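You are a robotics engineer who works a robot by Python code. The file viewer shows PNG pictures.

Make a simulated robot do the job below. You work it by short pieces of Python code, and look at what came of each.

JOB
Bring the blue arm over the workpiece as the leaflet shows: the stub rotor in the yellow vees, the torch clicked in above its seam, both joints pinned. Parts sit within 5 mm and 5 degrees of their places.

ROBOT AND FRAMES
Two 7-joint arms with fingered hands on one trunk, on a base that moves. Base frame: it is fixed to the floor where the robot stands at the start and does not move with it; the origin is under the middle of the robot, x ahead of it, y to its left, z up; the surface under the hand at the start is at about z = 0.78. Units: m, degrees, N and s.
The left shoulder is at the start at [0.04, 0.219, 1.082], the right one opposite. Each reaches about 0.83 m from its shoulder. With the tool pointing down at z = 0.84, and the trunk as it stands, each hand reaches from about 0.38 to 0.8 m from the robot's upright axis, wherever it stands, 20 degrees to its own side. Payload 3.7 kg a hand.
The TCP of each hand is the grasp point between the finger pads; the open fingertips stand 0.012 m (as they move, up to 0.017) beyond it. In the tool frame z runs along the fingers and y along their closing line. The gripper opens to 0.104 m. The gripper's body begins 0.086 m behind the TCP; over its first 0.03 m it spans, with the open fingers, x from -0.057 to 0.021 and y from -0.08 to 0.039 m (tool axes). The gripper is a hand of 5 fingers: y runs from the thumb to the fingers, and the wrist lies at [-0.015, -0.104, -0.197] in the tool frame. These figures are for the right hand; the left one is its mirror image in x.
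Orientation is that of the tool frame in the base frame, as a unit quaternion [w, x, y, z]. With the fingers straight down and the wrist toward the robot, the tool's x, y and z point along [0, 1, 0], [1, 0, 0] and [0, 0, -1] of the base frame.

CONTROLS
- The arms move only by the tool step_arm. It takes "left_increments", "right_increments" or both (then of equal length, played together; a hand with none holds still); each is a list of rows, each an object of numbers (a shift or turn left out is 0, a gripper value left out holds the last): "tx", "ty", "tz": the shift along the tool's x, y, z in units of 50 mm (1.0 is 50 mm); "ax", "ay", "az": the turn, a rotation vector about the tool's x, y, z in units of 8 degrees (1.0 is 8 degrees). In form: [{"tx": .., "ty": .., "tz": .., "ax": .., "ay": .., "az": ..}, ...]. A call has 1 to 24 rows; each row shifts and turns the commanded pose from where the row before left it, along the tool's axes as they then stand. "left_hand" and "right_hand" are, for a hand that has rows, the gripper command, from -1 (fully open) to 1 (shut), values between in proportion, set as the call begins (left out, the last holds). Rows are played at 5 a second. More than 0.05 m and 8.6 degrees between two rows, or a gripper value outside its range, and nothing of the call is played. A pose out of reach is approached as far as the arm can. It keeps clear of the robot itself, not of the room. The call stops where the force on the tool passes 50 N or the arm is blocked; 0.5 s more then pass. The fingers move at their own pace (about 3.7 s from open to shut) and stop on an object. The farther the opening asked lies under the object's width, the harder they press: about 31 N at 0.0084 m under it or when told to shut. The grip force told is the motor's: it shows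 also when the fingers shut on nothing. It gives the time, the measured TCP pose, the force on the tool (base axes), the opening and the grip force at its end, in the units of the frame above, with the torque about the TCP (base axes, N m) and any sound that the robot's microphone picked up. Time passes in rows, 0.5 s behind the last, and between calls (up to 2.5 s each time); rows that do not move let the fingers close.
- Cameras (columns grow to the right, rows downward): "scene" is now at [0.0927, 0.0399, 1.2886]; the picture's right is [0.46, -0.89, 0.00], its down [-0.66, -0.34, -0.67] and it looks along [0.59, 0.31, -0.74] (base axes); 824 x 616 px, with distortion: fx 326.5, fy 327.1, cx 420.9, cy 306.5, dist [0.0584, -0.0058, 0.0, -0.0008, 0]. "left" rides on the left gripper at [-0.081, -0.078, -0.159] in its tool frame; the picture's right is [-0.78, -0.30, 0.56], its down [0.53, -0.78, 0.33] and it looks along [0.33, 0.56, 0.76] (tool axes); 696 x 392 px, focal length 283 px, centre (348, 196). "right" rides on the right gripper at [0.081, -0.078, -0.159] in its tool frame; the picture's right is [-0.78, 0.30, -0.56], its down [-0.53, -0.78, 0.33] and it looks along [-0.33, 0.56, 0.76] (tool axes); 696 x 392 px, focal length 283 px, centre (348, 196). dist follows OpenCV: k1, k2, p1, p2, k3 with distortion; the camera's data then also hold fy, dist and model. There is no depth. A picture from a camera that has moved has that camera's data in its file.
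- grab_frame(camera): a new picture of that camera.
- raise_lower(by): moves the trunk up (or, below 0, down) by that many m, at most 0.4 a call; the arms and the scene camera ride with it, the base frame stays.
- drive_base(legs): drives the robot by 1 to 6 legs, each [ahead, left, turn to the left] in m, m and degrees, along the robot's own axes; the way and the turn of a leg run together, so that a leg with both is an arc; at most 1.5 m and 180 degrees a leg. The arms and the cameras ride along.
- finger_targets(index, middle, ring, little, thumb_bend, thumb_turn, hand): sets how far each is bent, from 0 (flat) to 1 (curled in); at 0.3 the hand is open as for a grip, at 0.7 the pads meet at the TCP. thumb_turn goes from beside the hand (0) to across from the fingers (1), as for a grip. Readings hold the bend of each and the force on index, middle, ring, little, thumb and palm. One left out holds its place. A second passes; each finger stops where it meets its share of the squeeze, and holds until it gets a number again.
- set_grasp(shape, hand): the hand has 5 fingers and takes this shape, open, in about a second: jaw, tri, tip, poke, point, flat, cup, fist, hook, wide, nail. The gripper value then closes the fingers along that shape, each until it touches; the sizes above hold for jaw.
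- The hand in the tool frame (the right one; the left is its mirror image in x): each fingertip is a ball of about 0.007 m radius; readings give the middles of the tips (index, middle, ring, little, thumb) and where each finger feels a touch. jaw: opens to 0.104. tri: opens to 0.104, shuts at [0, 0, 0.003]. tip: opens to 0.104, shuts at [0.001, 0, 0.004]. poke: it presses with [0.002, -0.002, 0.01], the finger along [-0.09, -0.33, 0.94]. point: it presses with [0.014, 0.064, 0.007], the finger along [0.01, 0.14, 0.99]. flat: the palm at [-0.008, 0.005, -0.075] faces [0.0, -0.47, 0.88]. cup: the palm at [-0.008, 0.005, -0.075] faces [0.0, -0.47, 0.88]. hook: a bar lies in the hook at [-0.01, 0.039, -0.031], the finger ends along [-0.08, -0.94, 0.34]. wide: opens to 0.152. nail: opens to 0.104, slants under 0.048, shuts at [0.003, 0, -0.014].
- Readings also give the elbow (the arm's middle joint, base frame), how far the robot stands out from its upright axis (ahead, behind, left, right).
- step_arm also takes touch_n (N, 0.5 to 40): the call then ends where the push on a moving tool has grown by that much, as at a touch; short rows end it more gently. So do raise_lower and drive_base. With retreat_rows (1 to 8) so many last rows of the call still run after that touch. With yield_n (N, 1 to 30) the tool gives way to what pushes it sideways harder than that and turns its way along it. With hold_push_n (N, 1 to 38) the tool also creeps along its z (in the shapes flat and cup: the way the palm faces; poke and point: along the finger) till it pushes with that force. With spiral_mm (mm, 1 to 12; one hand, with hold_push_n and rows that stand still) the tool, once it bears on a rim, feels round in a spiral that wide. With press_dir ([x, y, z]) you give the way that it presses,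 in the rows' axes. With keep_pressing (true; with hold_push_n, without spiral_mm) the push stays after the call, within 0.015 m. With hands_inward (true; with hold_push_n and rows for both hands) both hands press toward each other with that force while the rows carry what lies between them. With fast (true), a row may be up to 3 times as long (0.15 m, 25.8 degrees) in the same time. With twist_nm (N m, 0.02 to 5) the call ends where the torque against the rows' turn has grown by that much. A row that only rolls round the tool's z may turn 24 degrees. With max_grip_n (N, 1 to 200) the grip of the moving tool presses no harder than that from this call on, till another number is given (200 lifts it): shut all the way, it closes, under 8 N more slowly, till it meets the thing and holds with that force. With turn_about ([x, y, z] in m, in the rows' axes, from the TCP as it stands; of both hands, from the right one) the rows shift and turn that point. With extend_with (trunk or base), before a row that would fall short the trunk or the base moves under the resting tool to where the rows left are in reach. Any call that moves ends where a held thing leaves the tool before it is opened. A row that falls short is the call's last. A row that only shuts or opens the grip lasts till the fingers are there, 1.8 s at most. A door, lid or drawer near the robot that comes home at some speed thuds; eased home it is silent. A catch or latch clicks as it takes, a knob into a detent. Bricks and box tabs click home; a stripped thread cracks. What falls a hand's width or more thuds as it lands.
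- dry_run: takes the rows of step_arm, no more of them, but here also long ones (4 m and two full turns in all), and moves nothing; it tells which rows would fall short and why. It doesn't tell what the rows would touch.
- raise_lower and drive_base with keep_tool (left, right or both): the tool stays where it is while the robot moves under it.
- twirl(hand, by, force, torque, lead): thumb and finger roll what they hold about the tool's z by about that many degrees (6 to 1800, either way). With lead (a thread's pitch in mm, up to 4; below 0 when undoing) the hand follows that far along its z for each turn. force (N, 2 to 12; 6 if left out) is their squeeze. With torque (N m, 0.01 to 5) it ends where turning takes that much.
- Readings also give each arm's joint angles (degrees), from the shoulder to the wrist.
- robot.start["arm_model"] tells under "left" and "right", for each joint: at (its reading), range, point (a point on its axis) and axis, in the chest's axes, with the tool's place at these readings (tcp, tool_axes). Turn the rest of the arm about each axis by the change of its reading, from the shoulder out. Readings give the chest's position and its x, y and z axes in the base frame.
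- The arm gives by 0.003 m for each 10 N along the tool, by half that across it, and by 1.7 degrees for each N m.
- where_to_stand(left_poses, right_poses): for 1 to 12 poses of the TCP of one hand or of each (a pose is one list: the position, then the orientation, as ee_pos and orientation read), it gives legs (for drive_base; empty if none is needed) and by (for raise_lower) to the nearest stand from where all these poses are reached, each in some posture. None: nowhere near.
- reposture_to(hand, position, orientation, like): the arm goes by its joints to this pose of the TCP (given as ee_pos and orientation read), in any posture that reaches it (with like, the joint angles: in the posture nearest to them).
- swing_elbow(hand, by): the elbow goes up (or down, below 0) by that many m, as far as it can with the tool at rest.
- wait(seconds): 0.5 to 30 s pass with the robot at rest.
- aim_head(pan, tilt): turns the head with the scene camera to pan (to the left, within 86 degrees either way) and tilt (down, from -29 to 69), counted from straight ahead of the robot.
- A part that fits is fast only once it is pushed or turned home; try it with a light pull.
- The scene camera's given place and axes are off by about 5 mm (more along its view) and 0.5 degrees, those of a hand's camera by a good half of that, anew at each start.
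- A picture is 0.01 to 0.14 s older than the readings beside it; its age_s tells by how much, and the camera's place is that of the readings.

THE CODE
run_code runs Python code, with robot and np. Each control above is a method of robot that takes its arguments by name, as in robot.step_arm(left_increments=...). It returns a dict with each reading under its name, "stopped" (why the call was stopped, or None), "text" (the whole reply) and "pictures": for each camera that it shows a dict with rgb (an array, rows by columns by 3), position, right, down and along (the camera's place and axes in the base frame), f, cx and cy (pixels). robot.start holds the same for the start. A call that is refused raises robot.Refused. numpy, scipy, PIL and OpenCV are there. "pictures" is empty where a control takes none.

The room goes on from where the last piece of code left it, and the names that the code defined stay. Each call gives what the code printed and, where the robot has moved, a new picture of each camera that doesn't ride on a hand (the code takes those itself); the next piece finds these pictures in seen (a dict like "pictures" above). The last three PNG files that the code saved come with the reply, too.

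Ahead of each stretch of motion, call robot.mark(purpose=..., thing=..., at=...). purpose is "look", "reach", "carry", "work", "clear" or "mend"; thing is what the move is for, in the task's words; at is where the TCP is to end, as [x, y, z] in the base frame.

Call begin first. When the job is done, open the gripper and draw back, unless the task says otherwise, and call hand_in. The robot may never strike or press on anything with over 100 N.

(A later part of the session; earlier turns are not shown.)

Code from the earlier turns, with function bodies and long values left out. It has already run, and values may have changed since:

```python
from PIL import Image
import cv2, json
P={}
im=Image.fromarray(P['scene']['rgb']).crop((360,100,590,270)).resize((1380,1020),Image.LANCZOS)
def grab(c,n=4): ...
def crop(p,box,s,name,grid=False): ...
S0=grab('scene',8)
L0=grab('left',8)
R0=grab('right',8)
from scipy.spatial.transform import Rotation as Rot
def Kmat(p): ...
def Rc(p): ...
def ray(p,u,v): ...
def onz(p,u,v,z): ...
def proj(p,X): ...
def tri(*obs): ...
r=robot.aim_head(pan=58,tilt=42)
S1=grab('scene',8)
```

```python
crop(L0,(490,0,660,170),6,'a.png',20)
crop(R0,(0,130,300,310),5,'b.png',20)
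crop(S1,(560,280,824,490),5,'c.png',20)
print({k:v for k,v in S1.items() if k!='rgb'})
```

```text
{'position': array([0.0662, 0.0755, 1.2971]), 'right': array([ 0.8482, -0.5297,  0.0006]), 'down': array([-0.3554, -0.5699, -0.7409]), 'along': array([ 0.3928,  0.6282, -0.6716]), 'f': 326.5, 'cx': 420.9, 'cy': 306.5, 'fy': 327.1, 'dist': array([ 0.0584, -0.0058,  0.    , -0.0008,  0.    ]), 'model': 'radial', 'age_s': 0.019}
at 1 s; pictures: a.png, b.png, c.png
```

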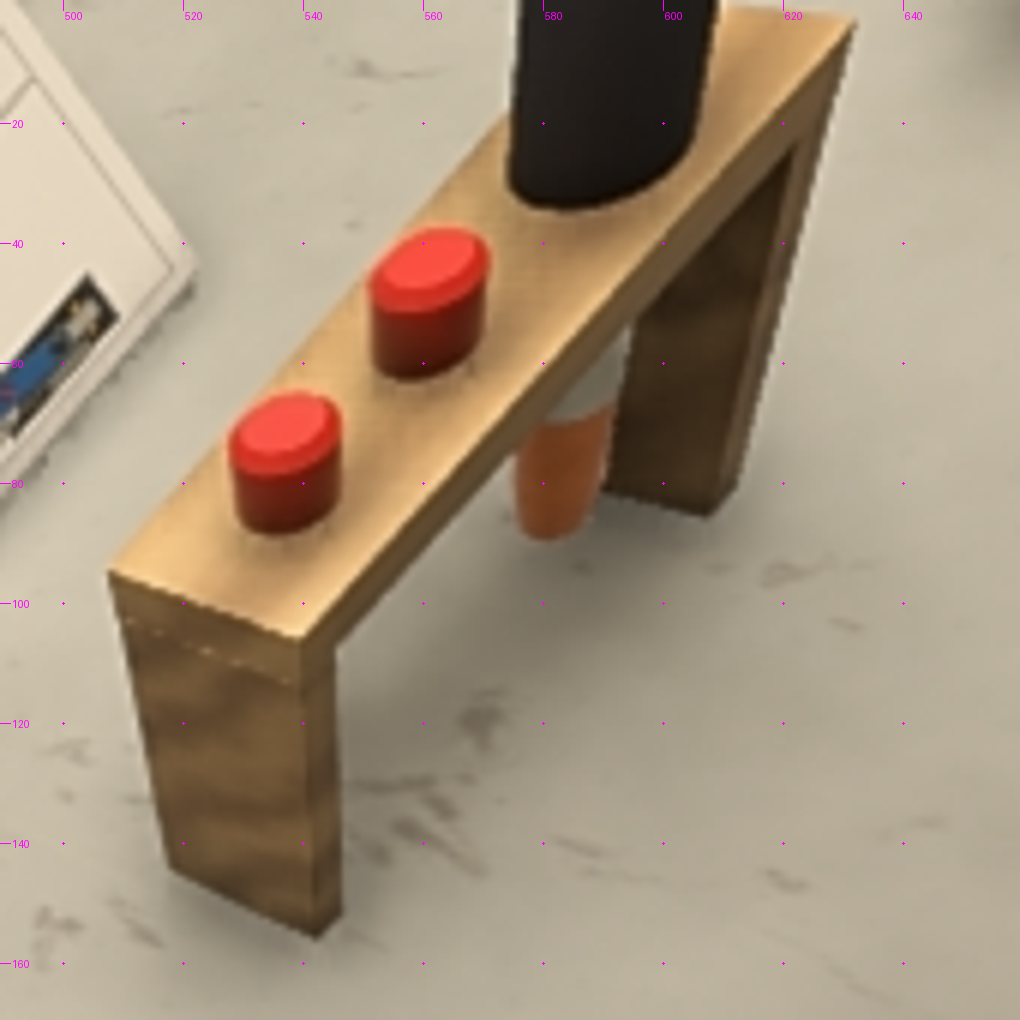

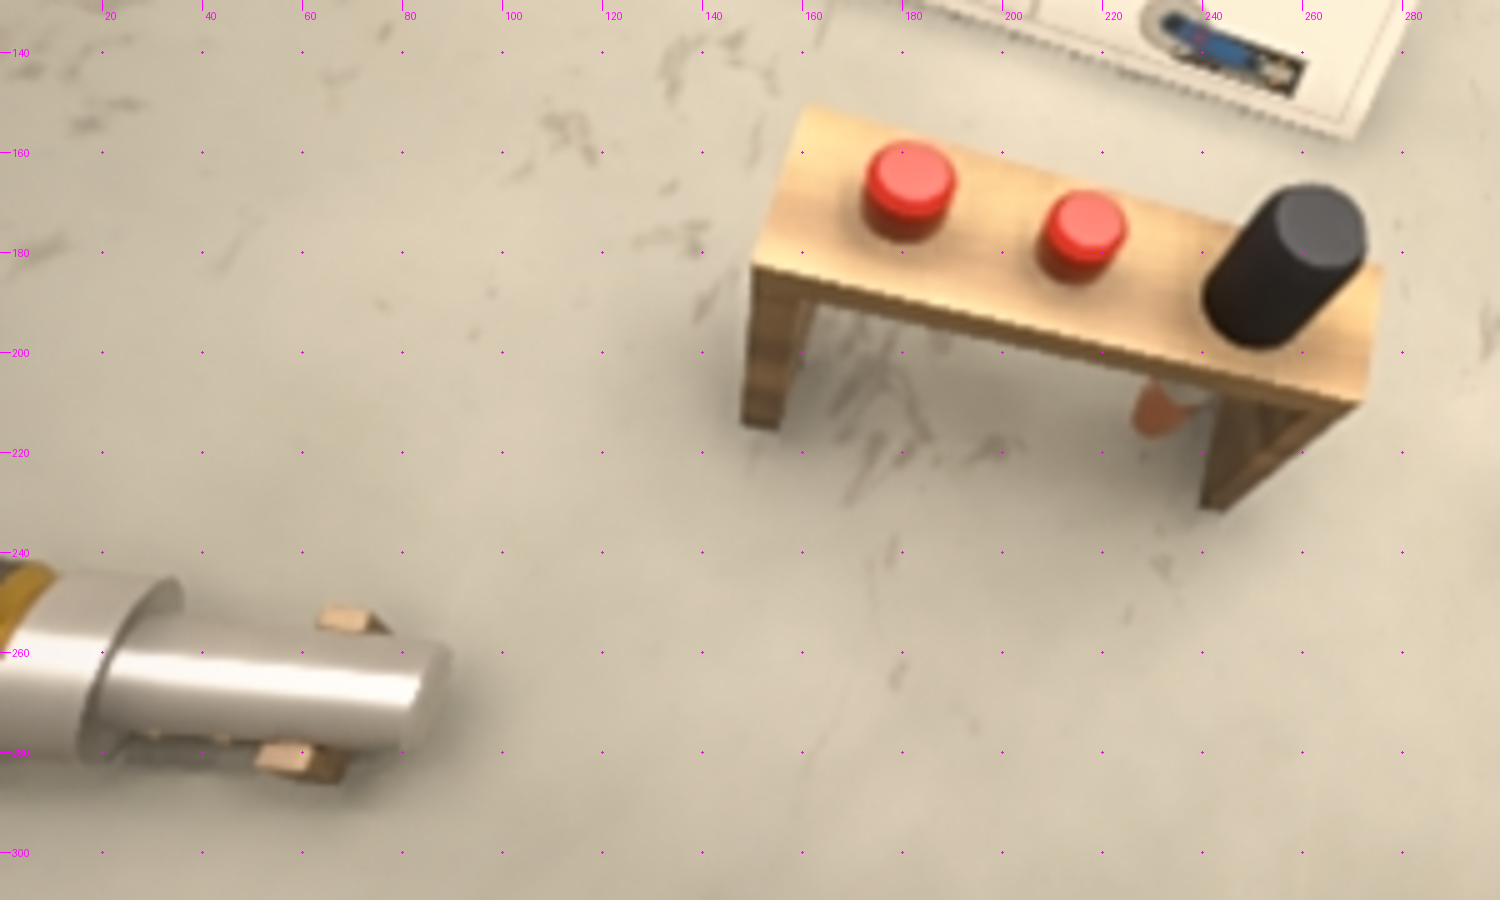

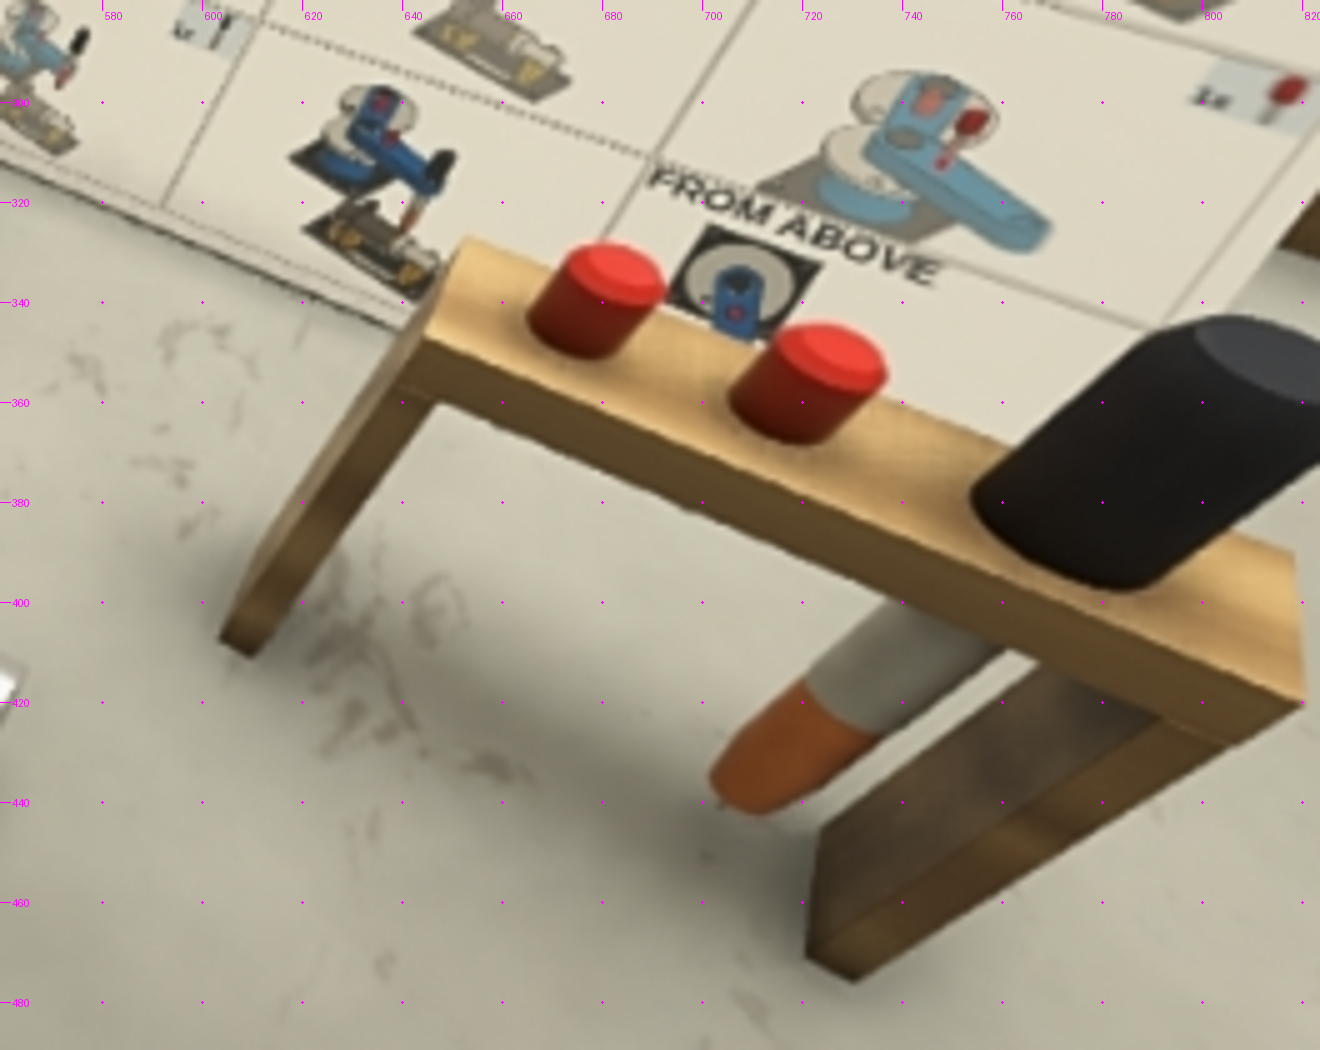

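```python
from scipy.optimize import least_squares
V={'S0':(S0,'scene'),'S1':(S1,'scene'),'L0':(L0,'left'),'R0':(R0,'right')}
OBS={}
def px(o,X,Y): return (o[0]+X/o[2]-.5,o[1]+Y/o[2]-.5)
def add(view,o,**pts):
    for k,(X,Y) in pts.items(): OBS.setdefault(k,{})[view]=px(o,X,Y)
add('S0',(290,200,5),pin1=(963,194),pin2=(1104,203),torch=(1323,114),rNL=(858,303),rFL=(868,210),rNR=(1400,345),rFR=(1379,247),fNL=(825,608),fNR=(1263,654),lBL=(397,266),bFR=(239,419),bNR=(191,529))
add('S1',(560,280,5),pin1=(617,268),pin2=(835,351),rNL=(424,333),rFL=(466,236),rNR=(1305,704),rFR=(1294,552),fNL=(218,640),fNR=(853,983))
add('S1',(130,110,3.2),lBL=(1277,603),bFR=(1149,665),bNR=(1097,719))
add('L0',(490,0,6),pin1=(287,426),pin2=(431,261),rNL=(302,640),rFL=(108,571),rNR=(857,20),fNL=(317,940),lBR=(197,269))
add('L0',(330,170,5),lBL=(324,116),bFR=(454,345),bNR=(577,460))
add('R0',(0,130,5),pin1=(912,174),pin2=(1089,221),torch=(1318,226),rNL=(752,262),rFL=(806,102),rNR=(1362,402),rFR=(1383,267),fNL=(741,426),fNR=(1224,512),cNR=(286,757),cFR=(346,618))
add('R0',(10,0,4.5),lBL=(47,347),lBR=(1174,708))
add('L0',(330,170,5),cNR=(1304,250),cFR=(1172,178),cNL=(1069,538))
add('S0',(290,200,5),cNR=(600,777),cNL=(286,764))
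CAL={c:np.zeros(6) for c in ['scene','left','right']}
def corr(p,c,e=None):
    e=CAL[c] if e is None else e
    R=Rc(p); u,_,vt=np.linalg.svd(R); R=u@vt
    q=dict(p); q['position']=np.array(p['position'])+R@e[:3]; R2=R@Rot.from_rotvec(e[3:]).as_matrix()
    q['right'],q['down'],q['along']=R2.T; return q
PT={}
def BA(verbose=True,extra=None):
    names=[k for k in OBS if len(OBS[k])>1 and set(OBS[k])!={'S0','S1'}]
    X0=[tri(*[(corr(*V[v]),*uv) for v,uv in OBS[k].items()])[0] for k in names]
    cams=['scene','left','right']
    sig={'scene':np.array([.003,.003,.005,.005,.005,.005]),'left':np.array([.002,.002,.003,.003,.003,.003])}; sig['right']=sig['left']
    def f(x):
        E={c:x[6*i:6*i+6] for i,c in enumerate(cams)}
        C={v:corr(p,c,E[c]) for v,(p,c) in V.items()}
        X=x[18:].reshape(-1,3); res=[]
        for k,Xk in zip(names,X):
            for v,uv in OBS[k].items(): res+=list((proj(C[v],Xk)-uv)/0.5)
        for c in cams: res+=list(E[c]/sig[c])
        if extra: res+=list(extra(dict(zip(names,X)),C))
        return np.array(res)
    s=least_squares(f,np.r_[np.concatenate([CAL[c] for c in cams]),np.ravel(X0)],x_scale=.01,loss='soft_l1',f_scale=2)
    for i,c in enumerate(cams): CAL[c]=s.x[6*i:6*i+6]
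    for k,X in zip(names,s.x[18:].reshape(-1,3)):
        PT[k]=X
        if verbose: print(k,X,{v:round(float(np.linalg.norm(proj(corr(*V[v]),X)-uv)),1) for v,uv in OBS[k].items()})
    print(CAL)
BA()
def C(v): return corr(*V[v])
```

```text
pin1 [0.5284 0.1571 0.9642] {'S0': 0.3, 'S1': 0.5, 'L0': 0.3, 'R0': 0.2}
pin2 [0.5437 0.1148 0.9642] {'S0': 0.6, 'S1': 0.6, 'L0': 0.3, 'R0': 0.3}
torch [0.5603 0.0625 1.0038] {'S0': 0.4, 'R0': 0.4}
rNL [0.4954 0.1769 0.9373] {'S0': 0.5, 'S1': 0.4, 'L0': 0.1, 'R0': 0.3}
rFL [0.5431 0.1936 0.9366] {'S0': 0.1, 'S1': 0.3, 'L0': 0.3, 'R0': 0.2}
rNR [0.553  0.0166 0.9365] {'S0': 0.3, 'S1': 0.3, 'L0': 0.3, 'R0': 0.5}
rFR [0.5985 0.0333 0.9383] {'S0': 0.3, 'S1': 0.2, 'R0': 0.2}
fNL [0.4967 0.1769 0.7774] {'S0': 0.3, 'S1': 0.1, 'L0': 0.1, 'R0': 0.2}
fNR [0.5527 0.0173 0.7782] {'S0': 0.3, 'S1': 0.1, 'R0': 0.2}
lBL [0.5989 0.4515 0.7806] {'S0': 0.8, 'S1': 0.5, 'L0': 0.4, 'R0': 0.3}
bFR [0.4684 0.4441 0.7893] {'S0': 0.5, 'S1': 0.2, 'L0': 0.3}
bNR [0.4054 0.4215 0.7904] {'S0': 0.1, 'S1': 0.2, 'L0': 0.0}
lBR [0.7459 0.0537 0.7737] {'L0': 0.3, 'R0': 0.3}
cNR [0.3557 0.2015 0.8269] {'R0': 0.0, 'L0': 0.1, 'S0': 0.2}
cFR [0.3908 0.2142 0.825 ] {'R0': 0.1, 'L0': 0.1}
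cNL [0.3123 0.2981 0.8261] {'L0': 0.2, 'S0': 0.2}
{'scene': array([ 0.0006,  0.0008,  0.0034,  0.0023, -0.0067,  0.0025]), 'left': array([ 0.0004, -0.0005, -0.0018,  0.0002,  0.0016, -0.0036]), 'right': array([ 0.0002, -0.0005,  0.0014, -0.0013,  0.0038, -0.0004])}
at 1 s; pictures: none, as the robot has not moved
```

```python
crop(S1,(275,160,470,280),8,'a.png',10)
crop(S0,(215,250,355,320),11,'b.png',10)
crop(L0,(170,280,300,392),8,'c.png',10)
d=PT['rNL']-PT['rNR']; print(np.degrees(np.arctan2(d[1],d[0])),np.linalg.norm(d))
```

```text
109.78392986491674 0.17027575158124156
at 1 s; pictures: a.png, b.png, c.png
```

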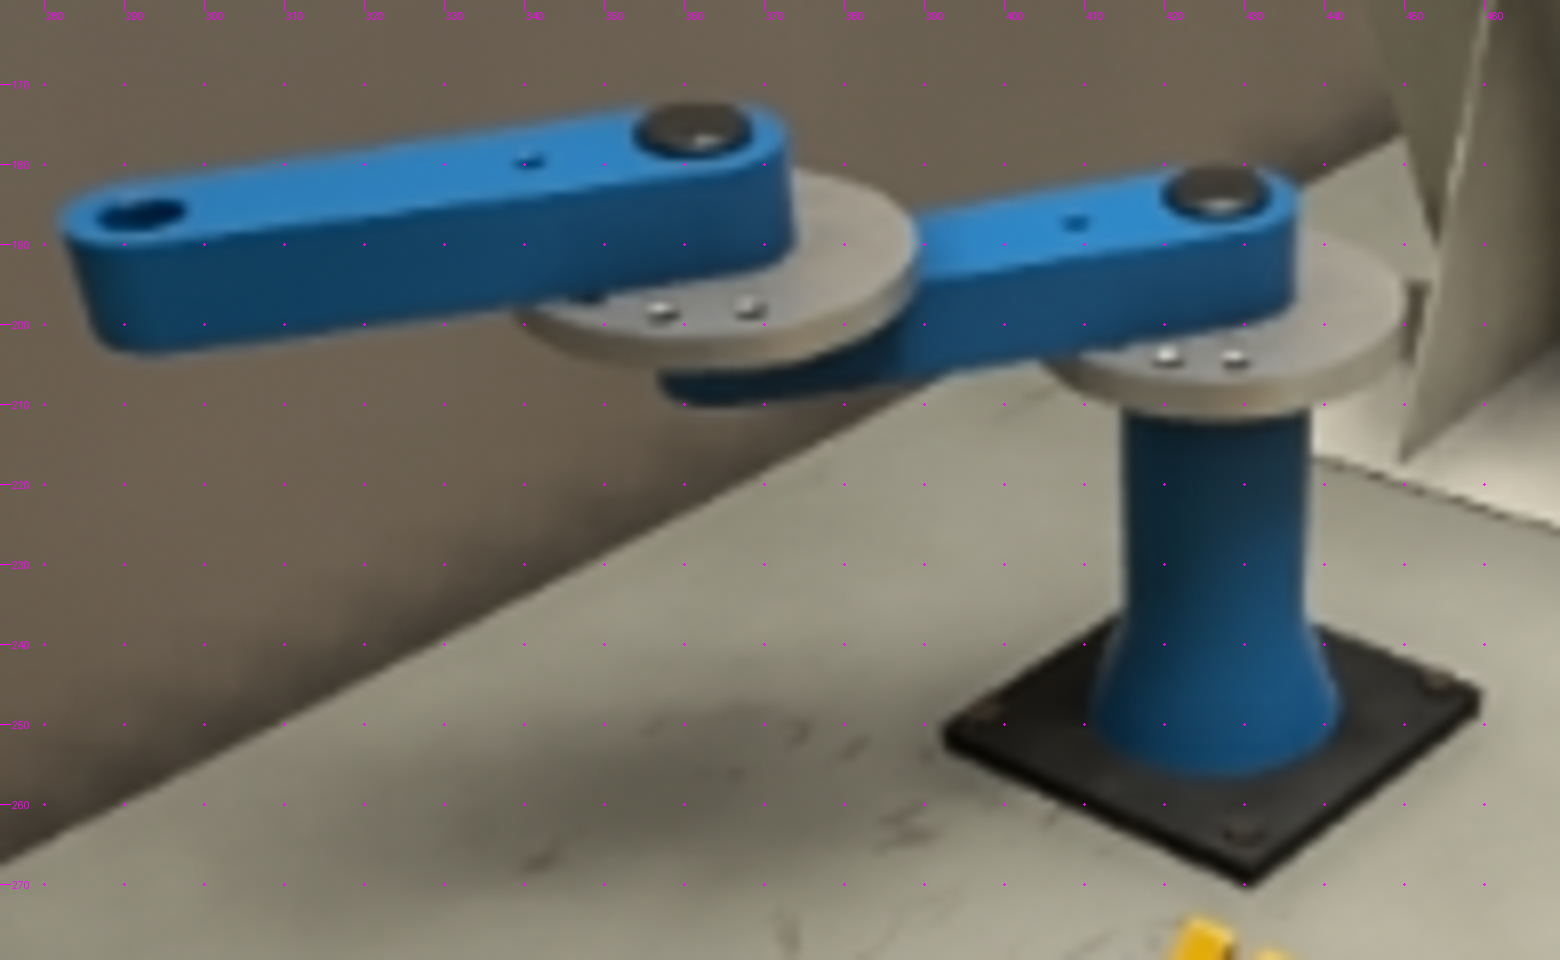

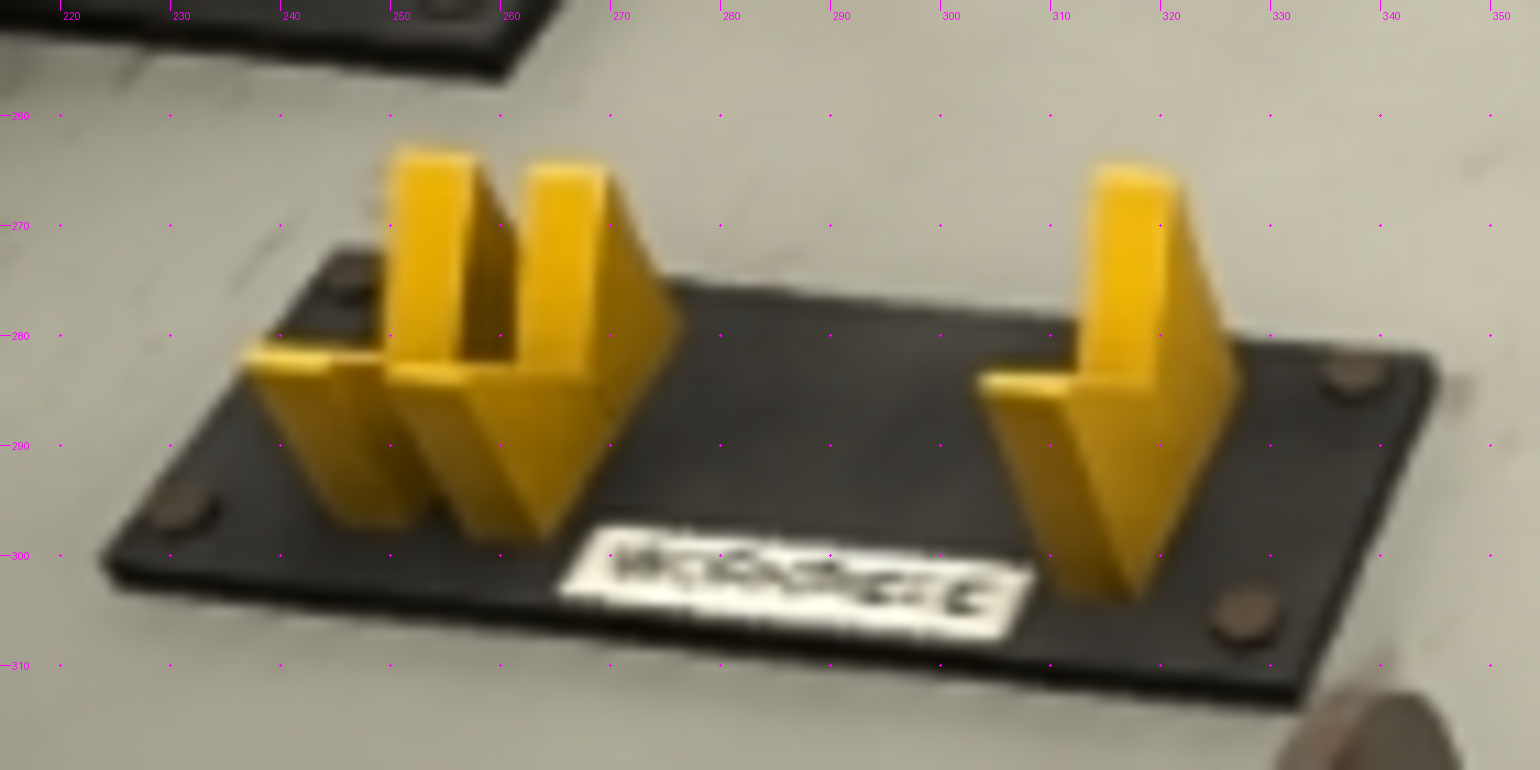

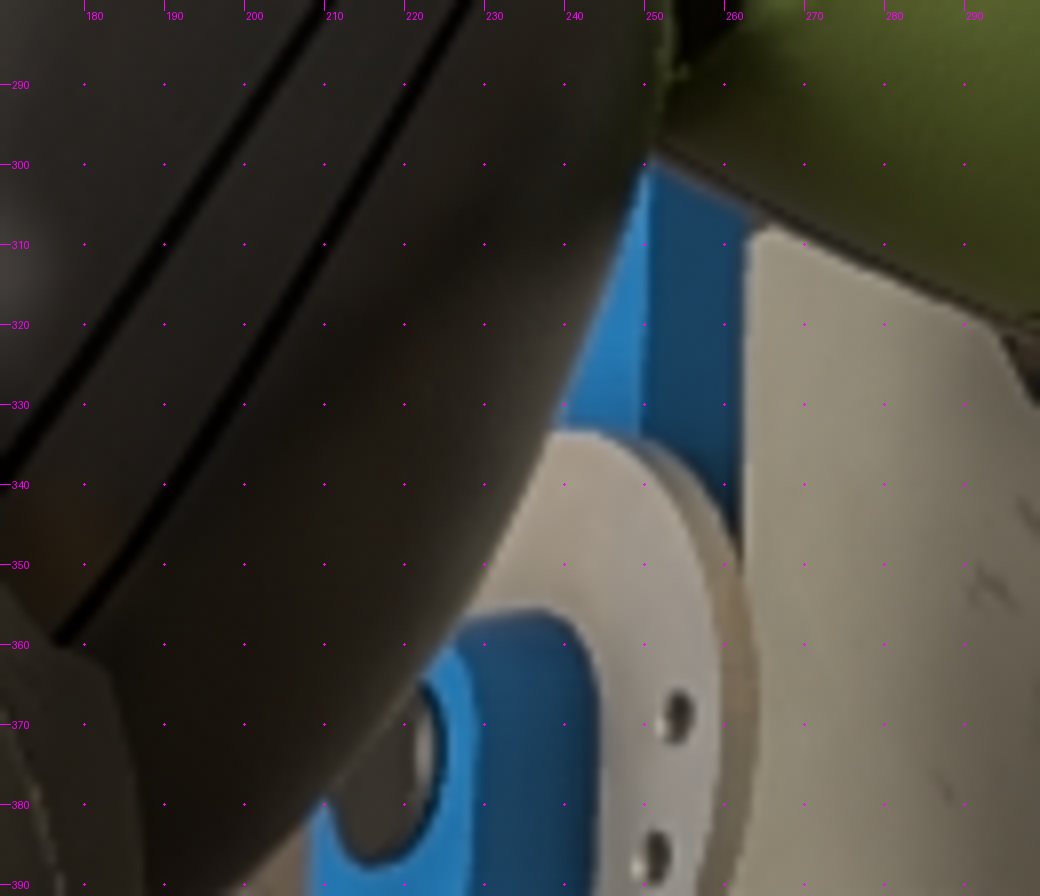

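```python
o=(275,160,8)
add('S1',o,e_h1=(750,309),e_h2=(661,312))
add('L0',(170,280,8),e_h1=(675,717),e_h2=(651,857))
add('S0',(0,130,3.4),e_h1=(440,216),e_h2=(380,230))
add('S0',(215,250,11),v2N=(428,373),v2F=(568,168),v3N=(1023,383),v3F=(1137,174),v1F=(435,155))
add('L0',(330,170,5),v2N=(275,726),v2F=(186,603),v3N=(474,497),v3F=(363,384),v1F=(143,650))
BA()
TH=np.radians(19.8); U=np.array([np.cos(TH),np.sin(TH),0]); W=np.array([-np.sin(TH),np.cos(TH),0]); Z=np.array([0,0,1.])
def T(X): X=np.array(X); return np.array([X@U,X@W,X[2]])
def B(u,w,z): return u*U+w*W+z*Z
for k in PT: print(k,T(PT[k]))
print('plate')
c=[onz(C('S1'),*px(o,*q),0.786) for q in [(942,733),(1250,873),(1484,692)]]
for x in c: print(T(x))
A1=(c[0]+c[2])/2; print('A1',A1,T(A1))
def onaxis(p,u,v,A):
    oo,r=ray(p,u,v); t=((A-oo)[:2]@r[:2])/(r[:2]@r[:2]); return oo+t*r
print('cap1',onaxis(C('S1'),*px(o,1217,187),A1), 'disc', onaxis(C('S1'),*px(o,1217,305),A1))
for z in (0.965,0.97,0.975):
    print('l1 hole',T(onz(C('S1'),*px(o,1075,223),z)))
for z in (0.93,0.935,0.94):
    print('d1 holes',T(onz(C('S1'),*px(o,1168,357),z)),T(onz(C('S1'),*px(o,1235,360),z)))
for z in (1.005,1.01,1.015,1.02):
    print('l2',[T(onz(C('S1'),*px(o,*q),z)) for q in [(693,135),(529,161),(142,214)]])
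```

```text
pin1 [0.5286 0.1571 0.9639] {'S0': 0.3, 'S1': 0.5, 'L0': 0.3, 'R0': 0.2}
pin2 [0.5439 0.1147 0.9638] {'S0': 0.6, 'S1': 0.6, 'L0': 0.3, 'R0': 0.3}
torch [0.5605 0.0625 1.0034] {'S0': 0.4, 'R0': 0.4}
rNL [0.4956 0.1769 0.9369] {'S0': 0.5, 'S1': 0.4, 'L0': 0.1, 'R0': 0.2}
rFL [0.5432 0.1937 0.9362] {'S0': 0.2, 'S1': 0.3, 'L0': 0.3, 'R0': 0.2}
rNR [0.5532 0.0166 0.9362] {'S0': 0.3, 'S1': 0.3, 'L0': 0.3, 'R0': 0.5}
rFR [0.5988 0.0333 0.9379] {'S0': 0.2, 'S1': 0.2, 'R0': 0.2}
fNL [0.4969 0.1769 0.7769] {'S0': 0.3, 'S1': 0.1, 'L0': 0.1, 'R0': 0.2}
fNR [0.553  0.0173 0.7776] {'S0': 0.3, 'S1': 0.1, 'R0': 0.2}
lBL [0.5991 0.4518 0.7799] {'S0': 0.8, 'S1': 0.5, 'L0': 0.4, 'R0': 0.3}
bFR [0.4684 0.4444 0.7889] {'S0': 0.6, 'S1': 0.2, 'L0': 0.4}
bNR [0.4055 0.4218 0.7899] {'S0': 0.0, 'S1': 0.1, 'L0': 0.1}
lBR [0.7461 0.0537 0.7732] {'L0': 0.3, 'R0': 0.3}
cNR [0.3558 0.2016 0.8264] {'R0': 0.0, 'L0': 0.1, 'S0': 0.1}
cFR [0.3909 0.2142 0.8246] {'R0': 0.1, 'L0': 0.1}
cNL [0.3123 0.2982 0.8257] {'L0': 0.1, 'S0': 0.2}
e_h1 [0.3409 0.7456 0.9795] {'S1': 0.1, 'L0': 0.0, 'S0': 0.1}
e_h2 [0.3187 0.7566 0.9795] {'S1': 0.2, 'L0': 0.1, 'S0': 0.1}
v2N [0.3601 0.56   0.8283] {'S0': 0.6, 'L0': 0.6}
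v2F [0.4146 0.579  0.8286] {'S0': 0.2, 'L0': 0.2}
v3N [0.3967 0.4496 0.8439] {'S0': 0.5, 'L0': 0.4}
v3F [0.4533 0.4707 0.8409] {'S0': 0.1, 'L0': 0.1}
v1F [0.4061 0.6044 0.8281] {'S0': 0.2, 'L0': 0.2}
{'scene': array([ 0.0012,  0.0007,  0.0032,  0.0019, -0.0077,  0.0026]), 'left': array([ 0.0005, -0.0005, -0.0016,  0.0001,  0.0014, -0.0034]), 'right': array([ 0.0002, -0.0005,  0.0016, -0.0013,  0.0036, -0.0004])}
pin1 [ 0.5506 -0.0312  0.9639]
pin2 [ 0.5506 -0.0763  0.9638]
torch [ 0.5485 -0.1311  1.0034]
rNL [ 0.5262 -0.0014  0.9369]
rFL [ 0.5767 -0.0018  0.9362]
rNR [ 0.5261 -0.1718  0.9362]
rFR [ 0.5746 -0.1715  0.9379]
fNL [ 0.5274 -0.0018  0.7769]
fNR [ 0.5261 -0.171   0.7776]
lBL [0.7168 0.2222 0.7799]
bFR [0.5913 0.2594 0.7889]
bNR [0.5244 0.2595 0.7899]
lBR [ 0.7202 -0.2022  0.7732]
cNR [0.4031 0.0691 0.8264]
cFR [0.4404 0.0691 0.8246]
cNL [0.3949 0.1748 0.8257]
e_h1 [0.5733 0.5861 0.9795]
e_h2 [0.5562 0.6039 0.9795]
v2N [0.5285 0.4049 0.8283]
v2F [0.5862 0.4043 0.8286]
v3N [0.5256 0.2886 0.8439]
v3F [0.586  0.2893 0.8409]
v1F [0.5869 0.4311 0.8281]
plate
[0.663  0.6124 0.786 ]
[0.6628 0.4743 0.786 ]
[0.8043 0.4749 0.786 ]
A1 [0.5062 0.76   0.786 ] [0.7337 0.5436 0.786 ]
cap1 [0.5058 0.7603 0.9741] disc [0.506  0.7602 0.9367]
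l1 hole [0.7024 0.5759 0.965 ]
l1 hole [0.6931 0.5679 0.97  ]
l1 hole [0.6839 0.5599 0.975 ]
d1 holes [0.7059 0.542  0.93  ] [0.7172 0.524  0.93  ]
d1 holes [0.6975 0.5352 0.935 ] [0.7086 0.5174 0.935 ]
d1 holes [0.689  0.5285 0.94  ] [0.7    0.5109 0.94  ]
l2 [array([0.6074, 0.6393, 1.005 ]), array([0.5647, 0.6616, 1.005 ]), array([0.4733, 0.7141, 1.005 ])]
l2 [array([0.5985, 0.6291, 1.01  ]), array([0.5565, 0.651 , 1.01  ]), array([0.4667, 0.7026, 1.01  ])]
l2 [array([0.5895, 0.6189, 1.015 ]), array([0.5483, 0.6404, 1.015 ]), array([0.4601, 0.6911, 1.015 ])]
l2 [array([0.5806, 0.6087, 1.02  ]), array([0.5401, 0.6298, 1.02  ]), array([0.4534, 0.6796, 1.02  ])]
at 1 s; pictures: none, as the robot has not moved
```

```python
from PIL import ImageDraw
def overlay(p,box,s,name,curves=(),pts=(),col=(0,255,0)):
    im=Image.fromarray(p['rgb']).crop(box); im=im.resize((int(im.width*s),int(im.height*s)),Image.BICUBIC); d=ImageDraw.Draw(im)
    for c in curves:
        uv=(np.atleast_2d(proj(p,c))-box[:2]+.5)*s; d.line([tuple(x) for x in uv],fill=col)
    for c in pts:
        x,y=(proj(p,c)-box[:2]+.5)*s; d.line([(x-6,y),(x+6,y)],fill=(255,0,255)); d.line([(x,y-6),(x,y+6)],fill=(255,0,255))
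    im.save(name)
def circ(c,a,b,r,n=60): t=np.linspace(0,2*np.pi,n)[:,None]; return np.array(c)+r*(np.cos(t)*a+np.sin(t)*b)
# silhouettes: distance of ray to the axis (along W) = radius
def sil(view,o,X,Y):
    oo,r=ray(C(view),*px(o,X,Y)); oo=T(oo); r=T(r); return oo,r
oL=(330,170,5); oS=(290,200,5); oR=(0,130,5)
body=[sil('L0',oL,781,555),sil('L0',oL,1020,308),sil('L0',oL,916,671),sil('L0',oL,1168,410),sil('S0',oS,300,628),sil('S0',oS,430,644),sil('S0',oS,145,612),sil('S0',oS,140,748)]
stub=[sil('L0',oL,1240,124),sil('L0',oL,1347,180),sil('L0',oL,1125,245),sil('S0',oS,670,696),sil('S0',oS,660,782),sil('R0',oR,400,749),sil('R0',oR,430,640)]
def dist2(oo,r,u,z):
    n=np.array([r[2],-r[0]]); n/=np.linalg.norm(n); return abs(n@(np.array([u,z])-oo[[0,2]]))
s=least_squares(lambda x:[dist2(*q,x[0],x[1])-x[2] for q in body]+[dist2(*q,x[0],x[1])-x[3] for q in stub],[.42,.83,.025,.017]); print(s.x,s.fun*1000)
ru,rz,rb,rs=s.x
def wof(view,o,X,Y):
    oo,r=sil(view,o,X,Y); t=((np.array([ru,rz])-oo[[0,2]])@r[[0,2]])/(r[[0,2]]@r[[0,2]]); q=oo+t*r; return round(q[1],4),round(dist2(oo,r,ru,rz),4)
for n,q in dict(end=(781,555),end2=(916,671),fl_l=(790,437),fl_r=(807,420),fl_l2=(1058,655),fl_r2=(1075,635),seam_l=(1034,300),seam_r=(1044,283),seam_l2=(1177,402),seam_r2=(1193,388),col=(1231,348),tip=(1349,178),tip2=(1243,121)).items(): print(n,wof('L0',oL,*q))
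for n,q in dict(v1N=(287,360),v1Nr=(330,362),v1Nl=(243,358),v2Nl=(385,371),v2Nr=(470,375),v1Fl=(395,152),v1Fr=(477,158),v2Fl=(527,166),v2Fr=(609,170)).items(): print(n,T(onz(C('S0'),*px((215,250,11),*q),0.8283)))
def onu(p,u,v,uu):
    oo,r=ray(p,u,v); return T(oo+r*(uu-oo@U)/(r@U))
print('vee bottoms',onu(C('S0'),*px((215,250,11),585,374),0.557),onu(C('S0'),*px((215,250,11),1155,383),0.557),onu(C('L0'),*px(oL,257,662),0.557),onu(C('L0'),*px(oL,440,447),0.557))
print('edge',T(onz(C('S0'),0,363,.777)),T(onz(C('S0'),400,411,.777)),T(onz(C('S0'),0,341,.777)))
```

```text
[0.422  0.8263 0.0233 0.0146] [ 0.3437 -0.3271  0.0855 -0.7419  0.5564 -0.2514  0.5052 -0.1704 -0.0176 -0.058  -0.2212 -0.477   0.5179  0.3606 -0.1047]
end (np.float64(0.2341), np.float64(0.0237))
end2 (np.float64(0.2339), np.float64(0.0234))
fl_l (np.float64(0.2033), np.float64(0.0448))
fl_r (np.float64(0.1957), np.float64(0.0446))
fl_l2 (np.float64(0.2035), np.float64(0.045))
fl_r2 (np.float64(0.196), np.float64(0.0445))
seam_l (np.float64(0.1235), np.float64(0.0217))
seam_r (np.float64(0.1176), np.float64(0.023))
seam_l2 (np.float64(0.1246), np.float64(0.0228))
seam_r2 (np.float64(0.1188), np.float64(0.0231))
col (np.float64(0.1033), np.float64(0.0229))
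tip (np.float64(0.0447), np.float64(0.0145))
tip2 (np.float64(0.0454), np.float64(0.0145))
v1N [0.529  0.4304 0.8283]
v1Nr [0.5296 0.4227 0.8283]
v1Nl [0.5284 0.4383 0.8283]
v2Nl [0.5287 0.4119 0.8283]
v2Nr [0.5297 0.3966 0.8283]
v1Fl [0.5861 0.439  0.8283]
v1Fr [0.5866 0.423  0.8283]
v2Fl [0.5857 0.4126 0.8283]
v2Fr [0.5867 0.3969 0.8283]
vee bottoms [0.557  0.3974 0.8025] [0.557  0.2821 0.8152] [0.557 0.403 0.808] [0.557  0.289  0.8162]
edge [0.3327 0.771  0.777 ] [0.3272 0.0737 0.777 ] [0.3739 0.8155 0.777 ]
at 1 s; pictures: none, as the robot has not moved
```

```python
from scipy.spatial.transform import Slerp
ST=dict(r) if isinstance(r,dict) else None
ST=robot.grab_frame(camera='left'); print([k for k in ST])
def Ryaw(deg):
    # fingers down, tool y toward table-frame heading deg
    a=TH+np.radians(deg); y=np.array([np.cos(a),np.sin(a),0]); z=-Z; return np.array([np.cross(y,z),y,z]).T
def quat(R): q=Rot.from_matrix(R).as_quat(); return [q[3],q[0],q[1],q[2]]
def Rq(q): return Rot.from_quat([q[1],q[2],q[3],q[0]]).as_matrix()
def pose7(p,R): return [float(x) for x in list(p)+quat(R)]
A1t=np.array([0.7337,0.5436])
def dirv(d): return np.array([np.cos(np.radians(d)),np.sin(np.radians(d))])
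E0=A1t+.16*dirv(149);E1=A1t+.16*dirv(200)
K={'rot':(B(.422,.149,.826),0),'vee':(B(.5575,.367,.836),0),'e0':(B(*E0,1.0),60),'e1':(B(*E1,1.0),110),
'pin1':(B(.55,-.031,.955),0),'h1':(B(*(A1t+.047*dirv(200)),1.06),20),'l2a':(B(*(E1+.12*dirv(200)),1.0),-70),'l2b':(B(*(E1+.12*dirv(260)),1.0),-10),
'h2':(B(*(E1+.047*dirv(260)),1.09),10),'torch':(B(.55,-.131,.985),0),'torchup':(B(.55,-.131,1.15),0),'th':(B(.557,.34,1.22),10)}
for k,(p,y) in K.items():
    w=robot.where_to_stand(left_poses=[pose7(p,Ryaw(y))]); print(k,w['text'].replace('\n',' | '))
print(robot.where_to_stand(left_poses=[pose7(p,Ryaw(y)) for p,y in K.values()])['text'])
```

```text
['stopped', 'text', 'taken', 'pictures']
rot legs: [] | by: 0.1
vee legs: [] | by: 0.0
e0 legs: [[0.075, 0.075, 0.0]] | by: 0.0
e1 legs: [[0.075, 0.0, 0.0]] | by: 0.0
pin1 legs: [] | by: 0.0
h1 legs: [[0.0, 0.15, 0.0]] | by: 0.0
l2a legs: [[0.075, 0.0, 0.0]] | by: 0.0
l2b legs: [] | by: 0.0
h2 legs: [] | by: 0.0
torch legs: [] | by: 0.1
torchup legs: [[0.0, 0.0, -15.0]] | by: 0.0
th legs: [] | by: 0.1
legs: [[-0.075, 0.15, 0.0], [0.0, 0.0, -30.0]]
by: 0.1
at 1 s; pictures: scene
```

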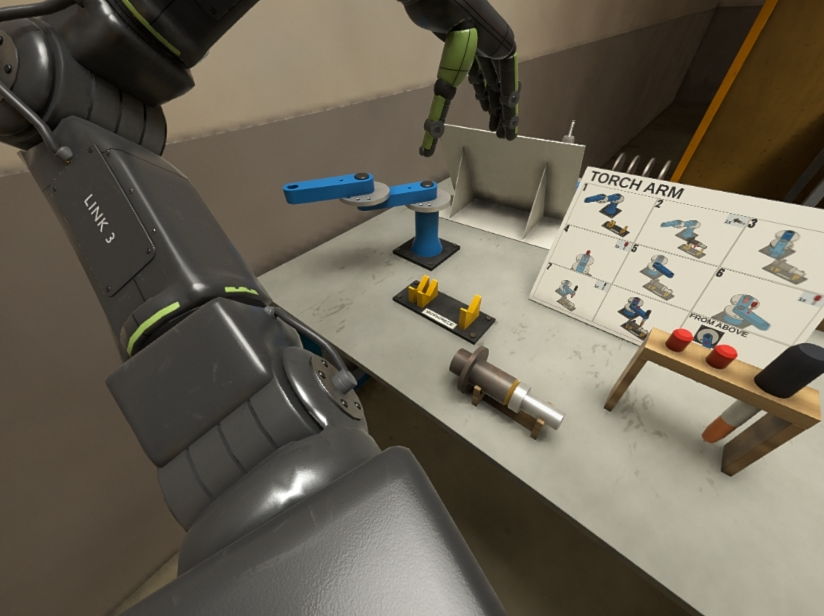

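```python
AM=robot.start['arm_model']
def fk(h,q):
    m=AM[h]; R=np.eye(3); t=np.zeros(3); pts=[]
    for i in range(7):
        a=np.array(m['axis'][i]); a=a/np.linalg.norm(a); p=np.array(m['point'][i]); pts.append(R@p+t)
        th=np.radians(q[i]-m['at'][i]); Kx=np.array([[0,-a[2],a[1]],[a[2],0,-a[0]],[-a[1],a[0],0]])
        Ri=np.eye(3)+np.sin(th)*Kx+(1-np.cos(th))*Kx@Kx
        t=R@(p-Ri@p)+t; R=R@Ri
    return R@np.array(m['tcp'])+t, R@np.array(m['tool_axes']).T, pts
def ik(h,p,R,stand,q0=None,w=1e-3):
    x,y,hd,zc=stand; Rb=Rot.from_euler('z',hd,degrees=True).as_matrix()
    pc=Rb.T@(np.array(p)-[x,y,zc]); Rt=Rb.T@R
    rg=np.array(AM[h]['range']); mid=rg.mean(1); half=(rg[:,1]-rg[:,0])/2
    def f(q):
        pp,RR,_=fk(h,q); E=Rt.T@RR
        return np.r_[(pp-pc),0.3*Rot.from_matrix(E).as_rotvec(),w*((q-mid)/half)**4]
    s=least_squares(f,AM[h]['at'] if q0 is None else q0,bounds=(rg[:,0],rg[:,1]),x_scale=30,max_nfev=60)
    return s.x,np.linalg.norm(s.fun[:6]),np.min(np.minimum(s.x-rg[:,0],rg[:,1]-s.x))
for stand in [(0,0,0,1.081),(0,0,0,1.2),(0,0.15,10,1.2)]:
    print(stand)
    for k,(p,y) in K.items():
        q,e,m=ik('left',p,Ryaw(y),stand); print(k,np.round(q),round(e*1000,1),round(m))
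```

```text
(0, 0, 0, 1.081)
rot [ 15.  64. -23. 144.  34. -98.  72.] 9.7 0
vee [-19.  64.  32. 107.  55. -72.  23.] 0.0 37
e0 [-12. 108.   3.  55.  82. -68.  52.] 0.0 39
e1 [-34. 129.   6.  62. 100. -94. 114.] 0.0 18
pin1 [-57. 146.  61. 106.  76. -73.  93.] 0.0 1
h1 [-42. 119.  33.  33. 111. -64.   3.] 0.0 24
l2a [ 60. 105. -49.  75. 130. -93. -71.] 0.0 22
l2b [ 43. 103. -31.  99.  94. -65.  13.] 0.0 44
h2 [ 20. 111.  -5.  83.  95. -73.  22.] 0.0 36
torch [-66. 147.  77. 103.  72. -78.  91.] 62.0 0
torchup [-57. 147.  90.  93.  81. -89.  78.] 82.9 0
th [ -1. 124.  28.  78. 102. -87.  30.] 0.0 23
(0, 0, 0, 1.2)
rot [  9.  66. -45. 134.  12. -79.  83.] 0.0 10
vee [-23.  64.  14.  99.  48. -51.  29.] 0.0 43
e0 [ 56.  88. -55.  60.  58. -68.  57.] 0.0 47
e1 [-47. 123.  10.  67.  97. -84. 124.] 0.0 19
pin1 [-66. 147.  50. 109.  60. -62. 106.] 15.3 0
h1 [ 69.  72. -40.  48.  59. -71.   9.] 0.0 44
l2a [ 89. 105. -90.  80. 127. -80. -79.] 0.0 35
l2b [-19.  69.  37. 103.  67. -74.  10.] 0.0 41
h2 [ 44. 104. -40.  94.  84. -61.  28.] 0.0 43
torch [-66. 147.  60. 108.  64. -63. 102.] 81.4 0
torchup [-66. 147.  84. 100.  74. -84.  86.] 62.9 0
th [ 12. 114.   7.  98.  94. -76.  41.] 0.0 33
(0, 0.15, 10, 1.2)
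rot [-66. 147.  35. 136.  34. -57. 132.] 106.7 0
vee [ 21.  58. -38. 113.  28. -68.  55.] 0.0 31
e0 [ 46.  75. -37.  93.  43. -94.  77.] 0.0 21
e1 [-56. 139.  31.  84. 101. -92. 147.] 0.0 8
pin1 [-66. 147.  61. 118.  59. -55. 105.] 176.5 0
h1 [-43. 125.  26.  81.  89. -47.  53.] 0.0 22
l2a [-14.  77.  24. 111. 107. -76. -45.] 0.0 33
l2b [-35. 120.  21. 120.  66. -40.  66.] 0.0 24
h2 [-21. 114.  23. 114.  78. -61.  63.] 0.0 30
torch [-66. 147.  67. 117.  62. -53. 104.] 250.7 0
torchup [-66. 147.  85. 112.  72. -65.  93.] 231.6 0
th [-27. 128.  52. 108.  94. -79.  67.] 0.0 19
at 1 s; pictures: none, as the robot has not moved
```

```python
seeds=[[60,60,-60,100,50,-70,50],[100,30,-70,90,80,-90,90],[20,40,-40,110,20,-70,60]]
for stand in [(0,0,0,1.2),(0,0,0,1.23)]:
  for k in ['rot','pin1','torch','torchup']:
    p,y=K[k]
    for yy in ([0] if k=='rot' else [0,-20,-40]):
        o=sorted([ik('left',p,Ryaw(yy),stand,s) for s in seeds],key=lambda t:(round(t[1],3),-t[2]))[0]; print(stand[3],k,yy,np.round(o[0]),round(o[1]*1000,1),round(o[2]))
def rows_from(p0,R0_,poses):
    rows=[]
    for p,R in poses:
        d=R0_.T@(p-p0)/0.05; a=np.degrees(Rot.from_matrix(R0_.T@R).as_rotvec())/8
        rows.append(dict(tx=float(d[0]),ty=float(d[1]),tz=float(d[2]),ax=float(a[0]),ay=float(a[1]),az=float(a[2]))); p0,R0_=p,R
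    return rows
p0=np.array(robot.start['left_ee_pos']);Rs=Rq(robot.start['left_orientation'])
dz=np.array([0,0,-.13])
seq=[(B(.422,.149,.92),0),K['rot'],(B(.422,.149,.90),0),(B(.5575,.367,.90),0),K['vee'],(B(.54,.38,1.07),0),(B(*E0,1.07),60),K['e0'],(B(*(A1t+.16*dirv(175)),1.0),85),K['e1'],(B(*E1,1.07),110),(B(.55,-.031,1.03),0),K['pin1'],(B(.55,-.031,1.07),0),K['h1']]
print(robot.dry_run(left_increments=rows_from(p0,Rs,[(p+dz,Ryaw(y)) for p,y in seq]))['text'])
```

```text
1.2 rot 0 [ 15.  68. -51. 134.  13. -78.  86.] 0.0 10
1.2 pin1 0 [ 89.  38. -98. 107.  50. -83.  94.] 0.0 32
1.2 pin1 -20 [ 80.  45. -86. 108.  48. -73.  69.] 0.0 36
1.2 pin1 -40 [ 54.  41. -50. 106.  48. -77.  30.] 0.0 38
1.2 torch 0 [  96.   20. -101.   92.   58.  -83.   96.] 0.0 32
1.2 torch -20 [ 89.  27. -92.  95.  53. -75.  74.] 0.0 40
1.2 torch -40 [ 82.  31. -82.  95.  57. -67.  47.] 0.0 48
1.2 torchup 0 [ 119.   18. -104.   85.   81.  -85.   85.] 0.0 30
1.2 torchup -20 [113.  25. -95.  89.  77. -79.  66.] 0.0 36
1.2 torchup -40 [107.  29. -87.  88.  80. -73.  42.] 0.0 42
1.23 rot 0 [  9.  64. -50. 130.   8. -75.  85.] 0.0 14
1.23 pin1 0 [ 83.  38. -96. 106.  45. -82.  94.] 0.0 33
1.23 pin1 -20 [ 74.  44. -84. 107.  43. -72.  69.] 0.0 37
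1.23 pin1 -40 [ 50.  41. -52. 105.  46. -73.  30.] 0.0 39
1.23 torch 0 [  91.   20. -100.   91.   53.  -83.   96.] 0.0 32
1.23 torch -20 [ 83.  27. -90.  95.  49. -75.  74.] 0.0 40
1.23 torch -40 [ 77.  31. -80.  94.  53. -66.  47.] 0.0 49
1.23 torchup 0 [ 115.   19. -103.   87.   77.  -84.   88.] 0.0 31
1.23 torchup -20 [109.  26. -95.  91.  73. -78.  68.] 0.0 37
1.23 torchup -40 [103.  30. -87.  91.  77. -72.  44.] 0.0 43
left hand would fall short: row 1, 2, 3 (row 1: joint 4 at its end (1 is at the shoulder); short by 0.149 m and 8.0 degrees; another posture of the arm reaches the last pose; with extend_with the robot looks for a place from which the rows are in reach)
left fingertips at the last pose, as now bent (base frame): [[0.517, 0.762, 0.929], [0.507, 0.776, 0.928], [0.497, 0.789, 0.932], [0.485, 0.799, 0.951], [0.424, 0.692, 0.929]]
at 1 s; pictures: scene
```

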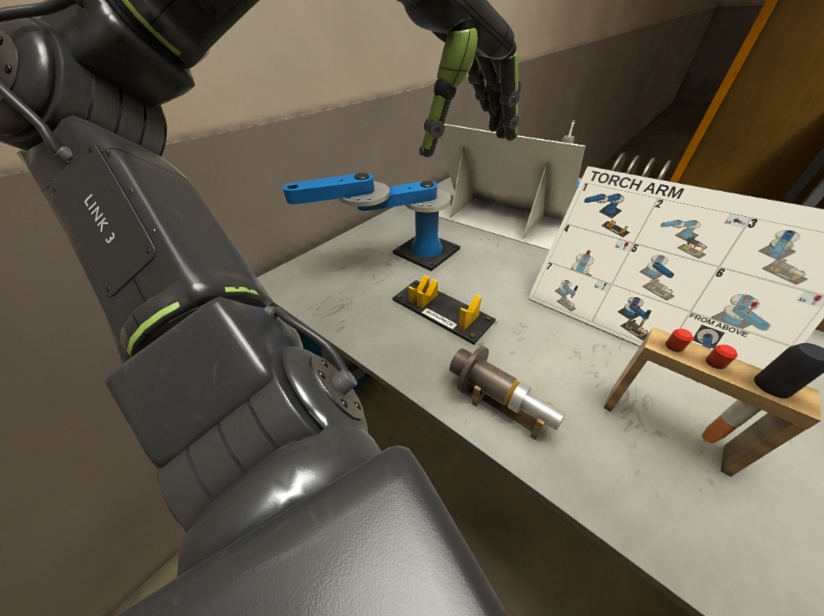

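```python
def Rtilt(yaw,t):
    R=Ryaw(yaw); return Rot.from_rotvec(R[:,0]*np.radians(t)).as_matrix()@R
print(T(Rtilt(0,15)[:,2]))
for up in (0.1,0.14):
  for t in (0,8,14):
    dz=np.array([0,0,-up]); Rr=Rtilt(0,t)
    seq=[(B(.44,.2,1.08),Rr),(B(.43,.149,.90),Rr),(K['rot'][0],Rr),(B(.425,.149,.86),Rr),(B(.5575,.367,.90),Rr),(K['vee'][0],Rr)]
    print(up,t,robot.dry_run(left_increments=rows_from(p0,Rs,[(p+dz,y) for p,y in seq]))['text'].split('\n')[0])
```

```text
[-0.2588 -0.     -0.9659]
0.1 0 left hand would fall short: row 2, 3, 4 (row 2: joint 4 at its end (1 is at the shoulder); short by 0.141 m and 0.0 degrees; another posture of the arm reaches the last pose; with extend_with the robot looks for a place from which the rows are in reach)
0.1 8 every row is in reach
0.1 14 every row is in reach
0.14 0 left hand would fall short: row 2, 3 (row 2: joint 4 at its end (1 is at the shoulder); short by 0.173 m and 0.0 degrees; another posture of the arm reaches the last pose; with extend_with the robot looks for a place from which the rows are in reach)
0.14 8 left hand would fall short: row 3 (row 3: joint 1, 2 at its end (1 is at the shoulder); short by 0.007 m and 0.0 degrees; another posture of the arm reaches the last pose; with extend_with the robot looks for a place from which the rows are in reach)
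0.14 14 every row is in reach
at 1 s; pictures: scene
```

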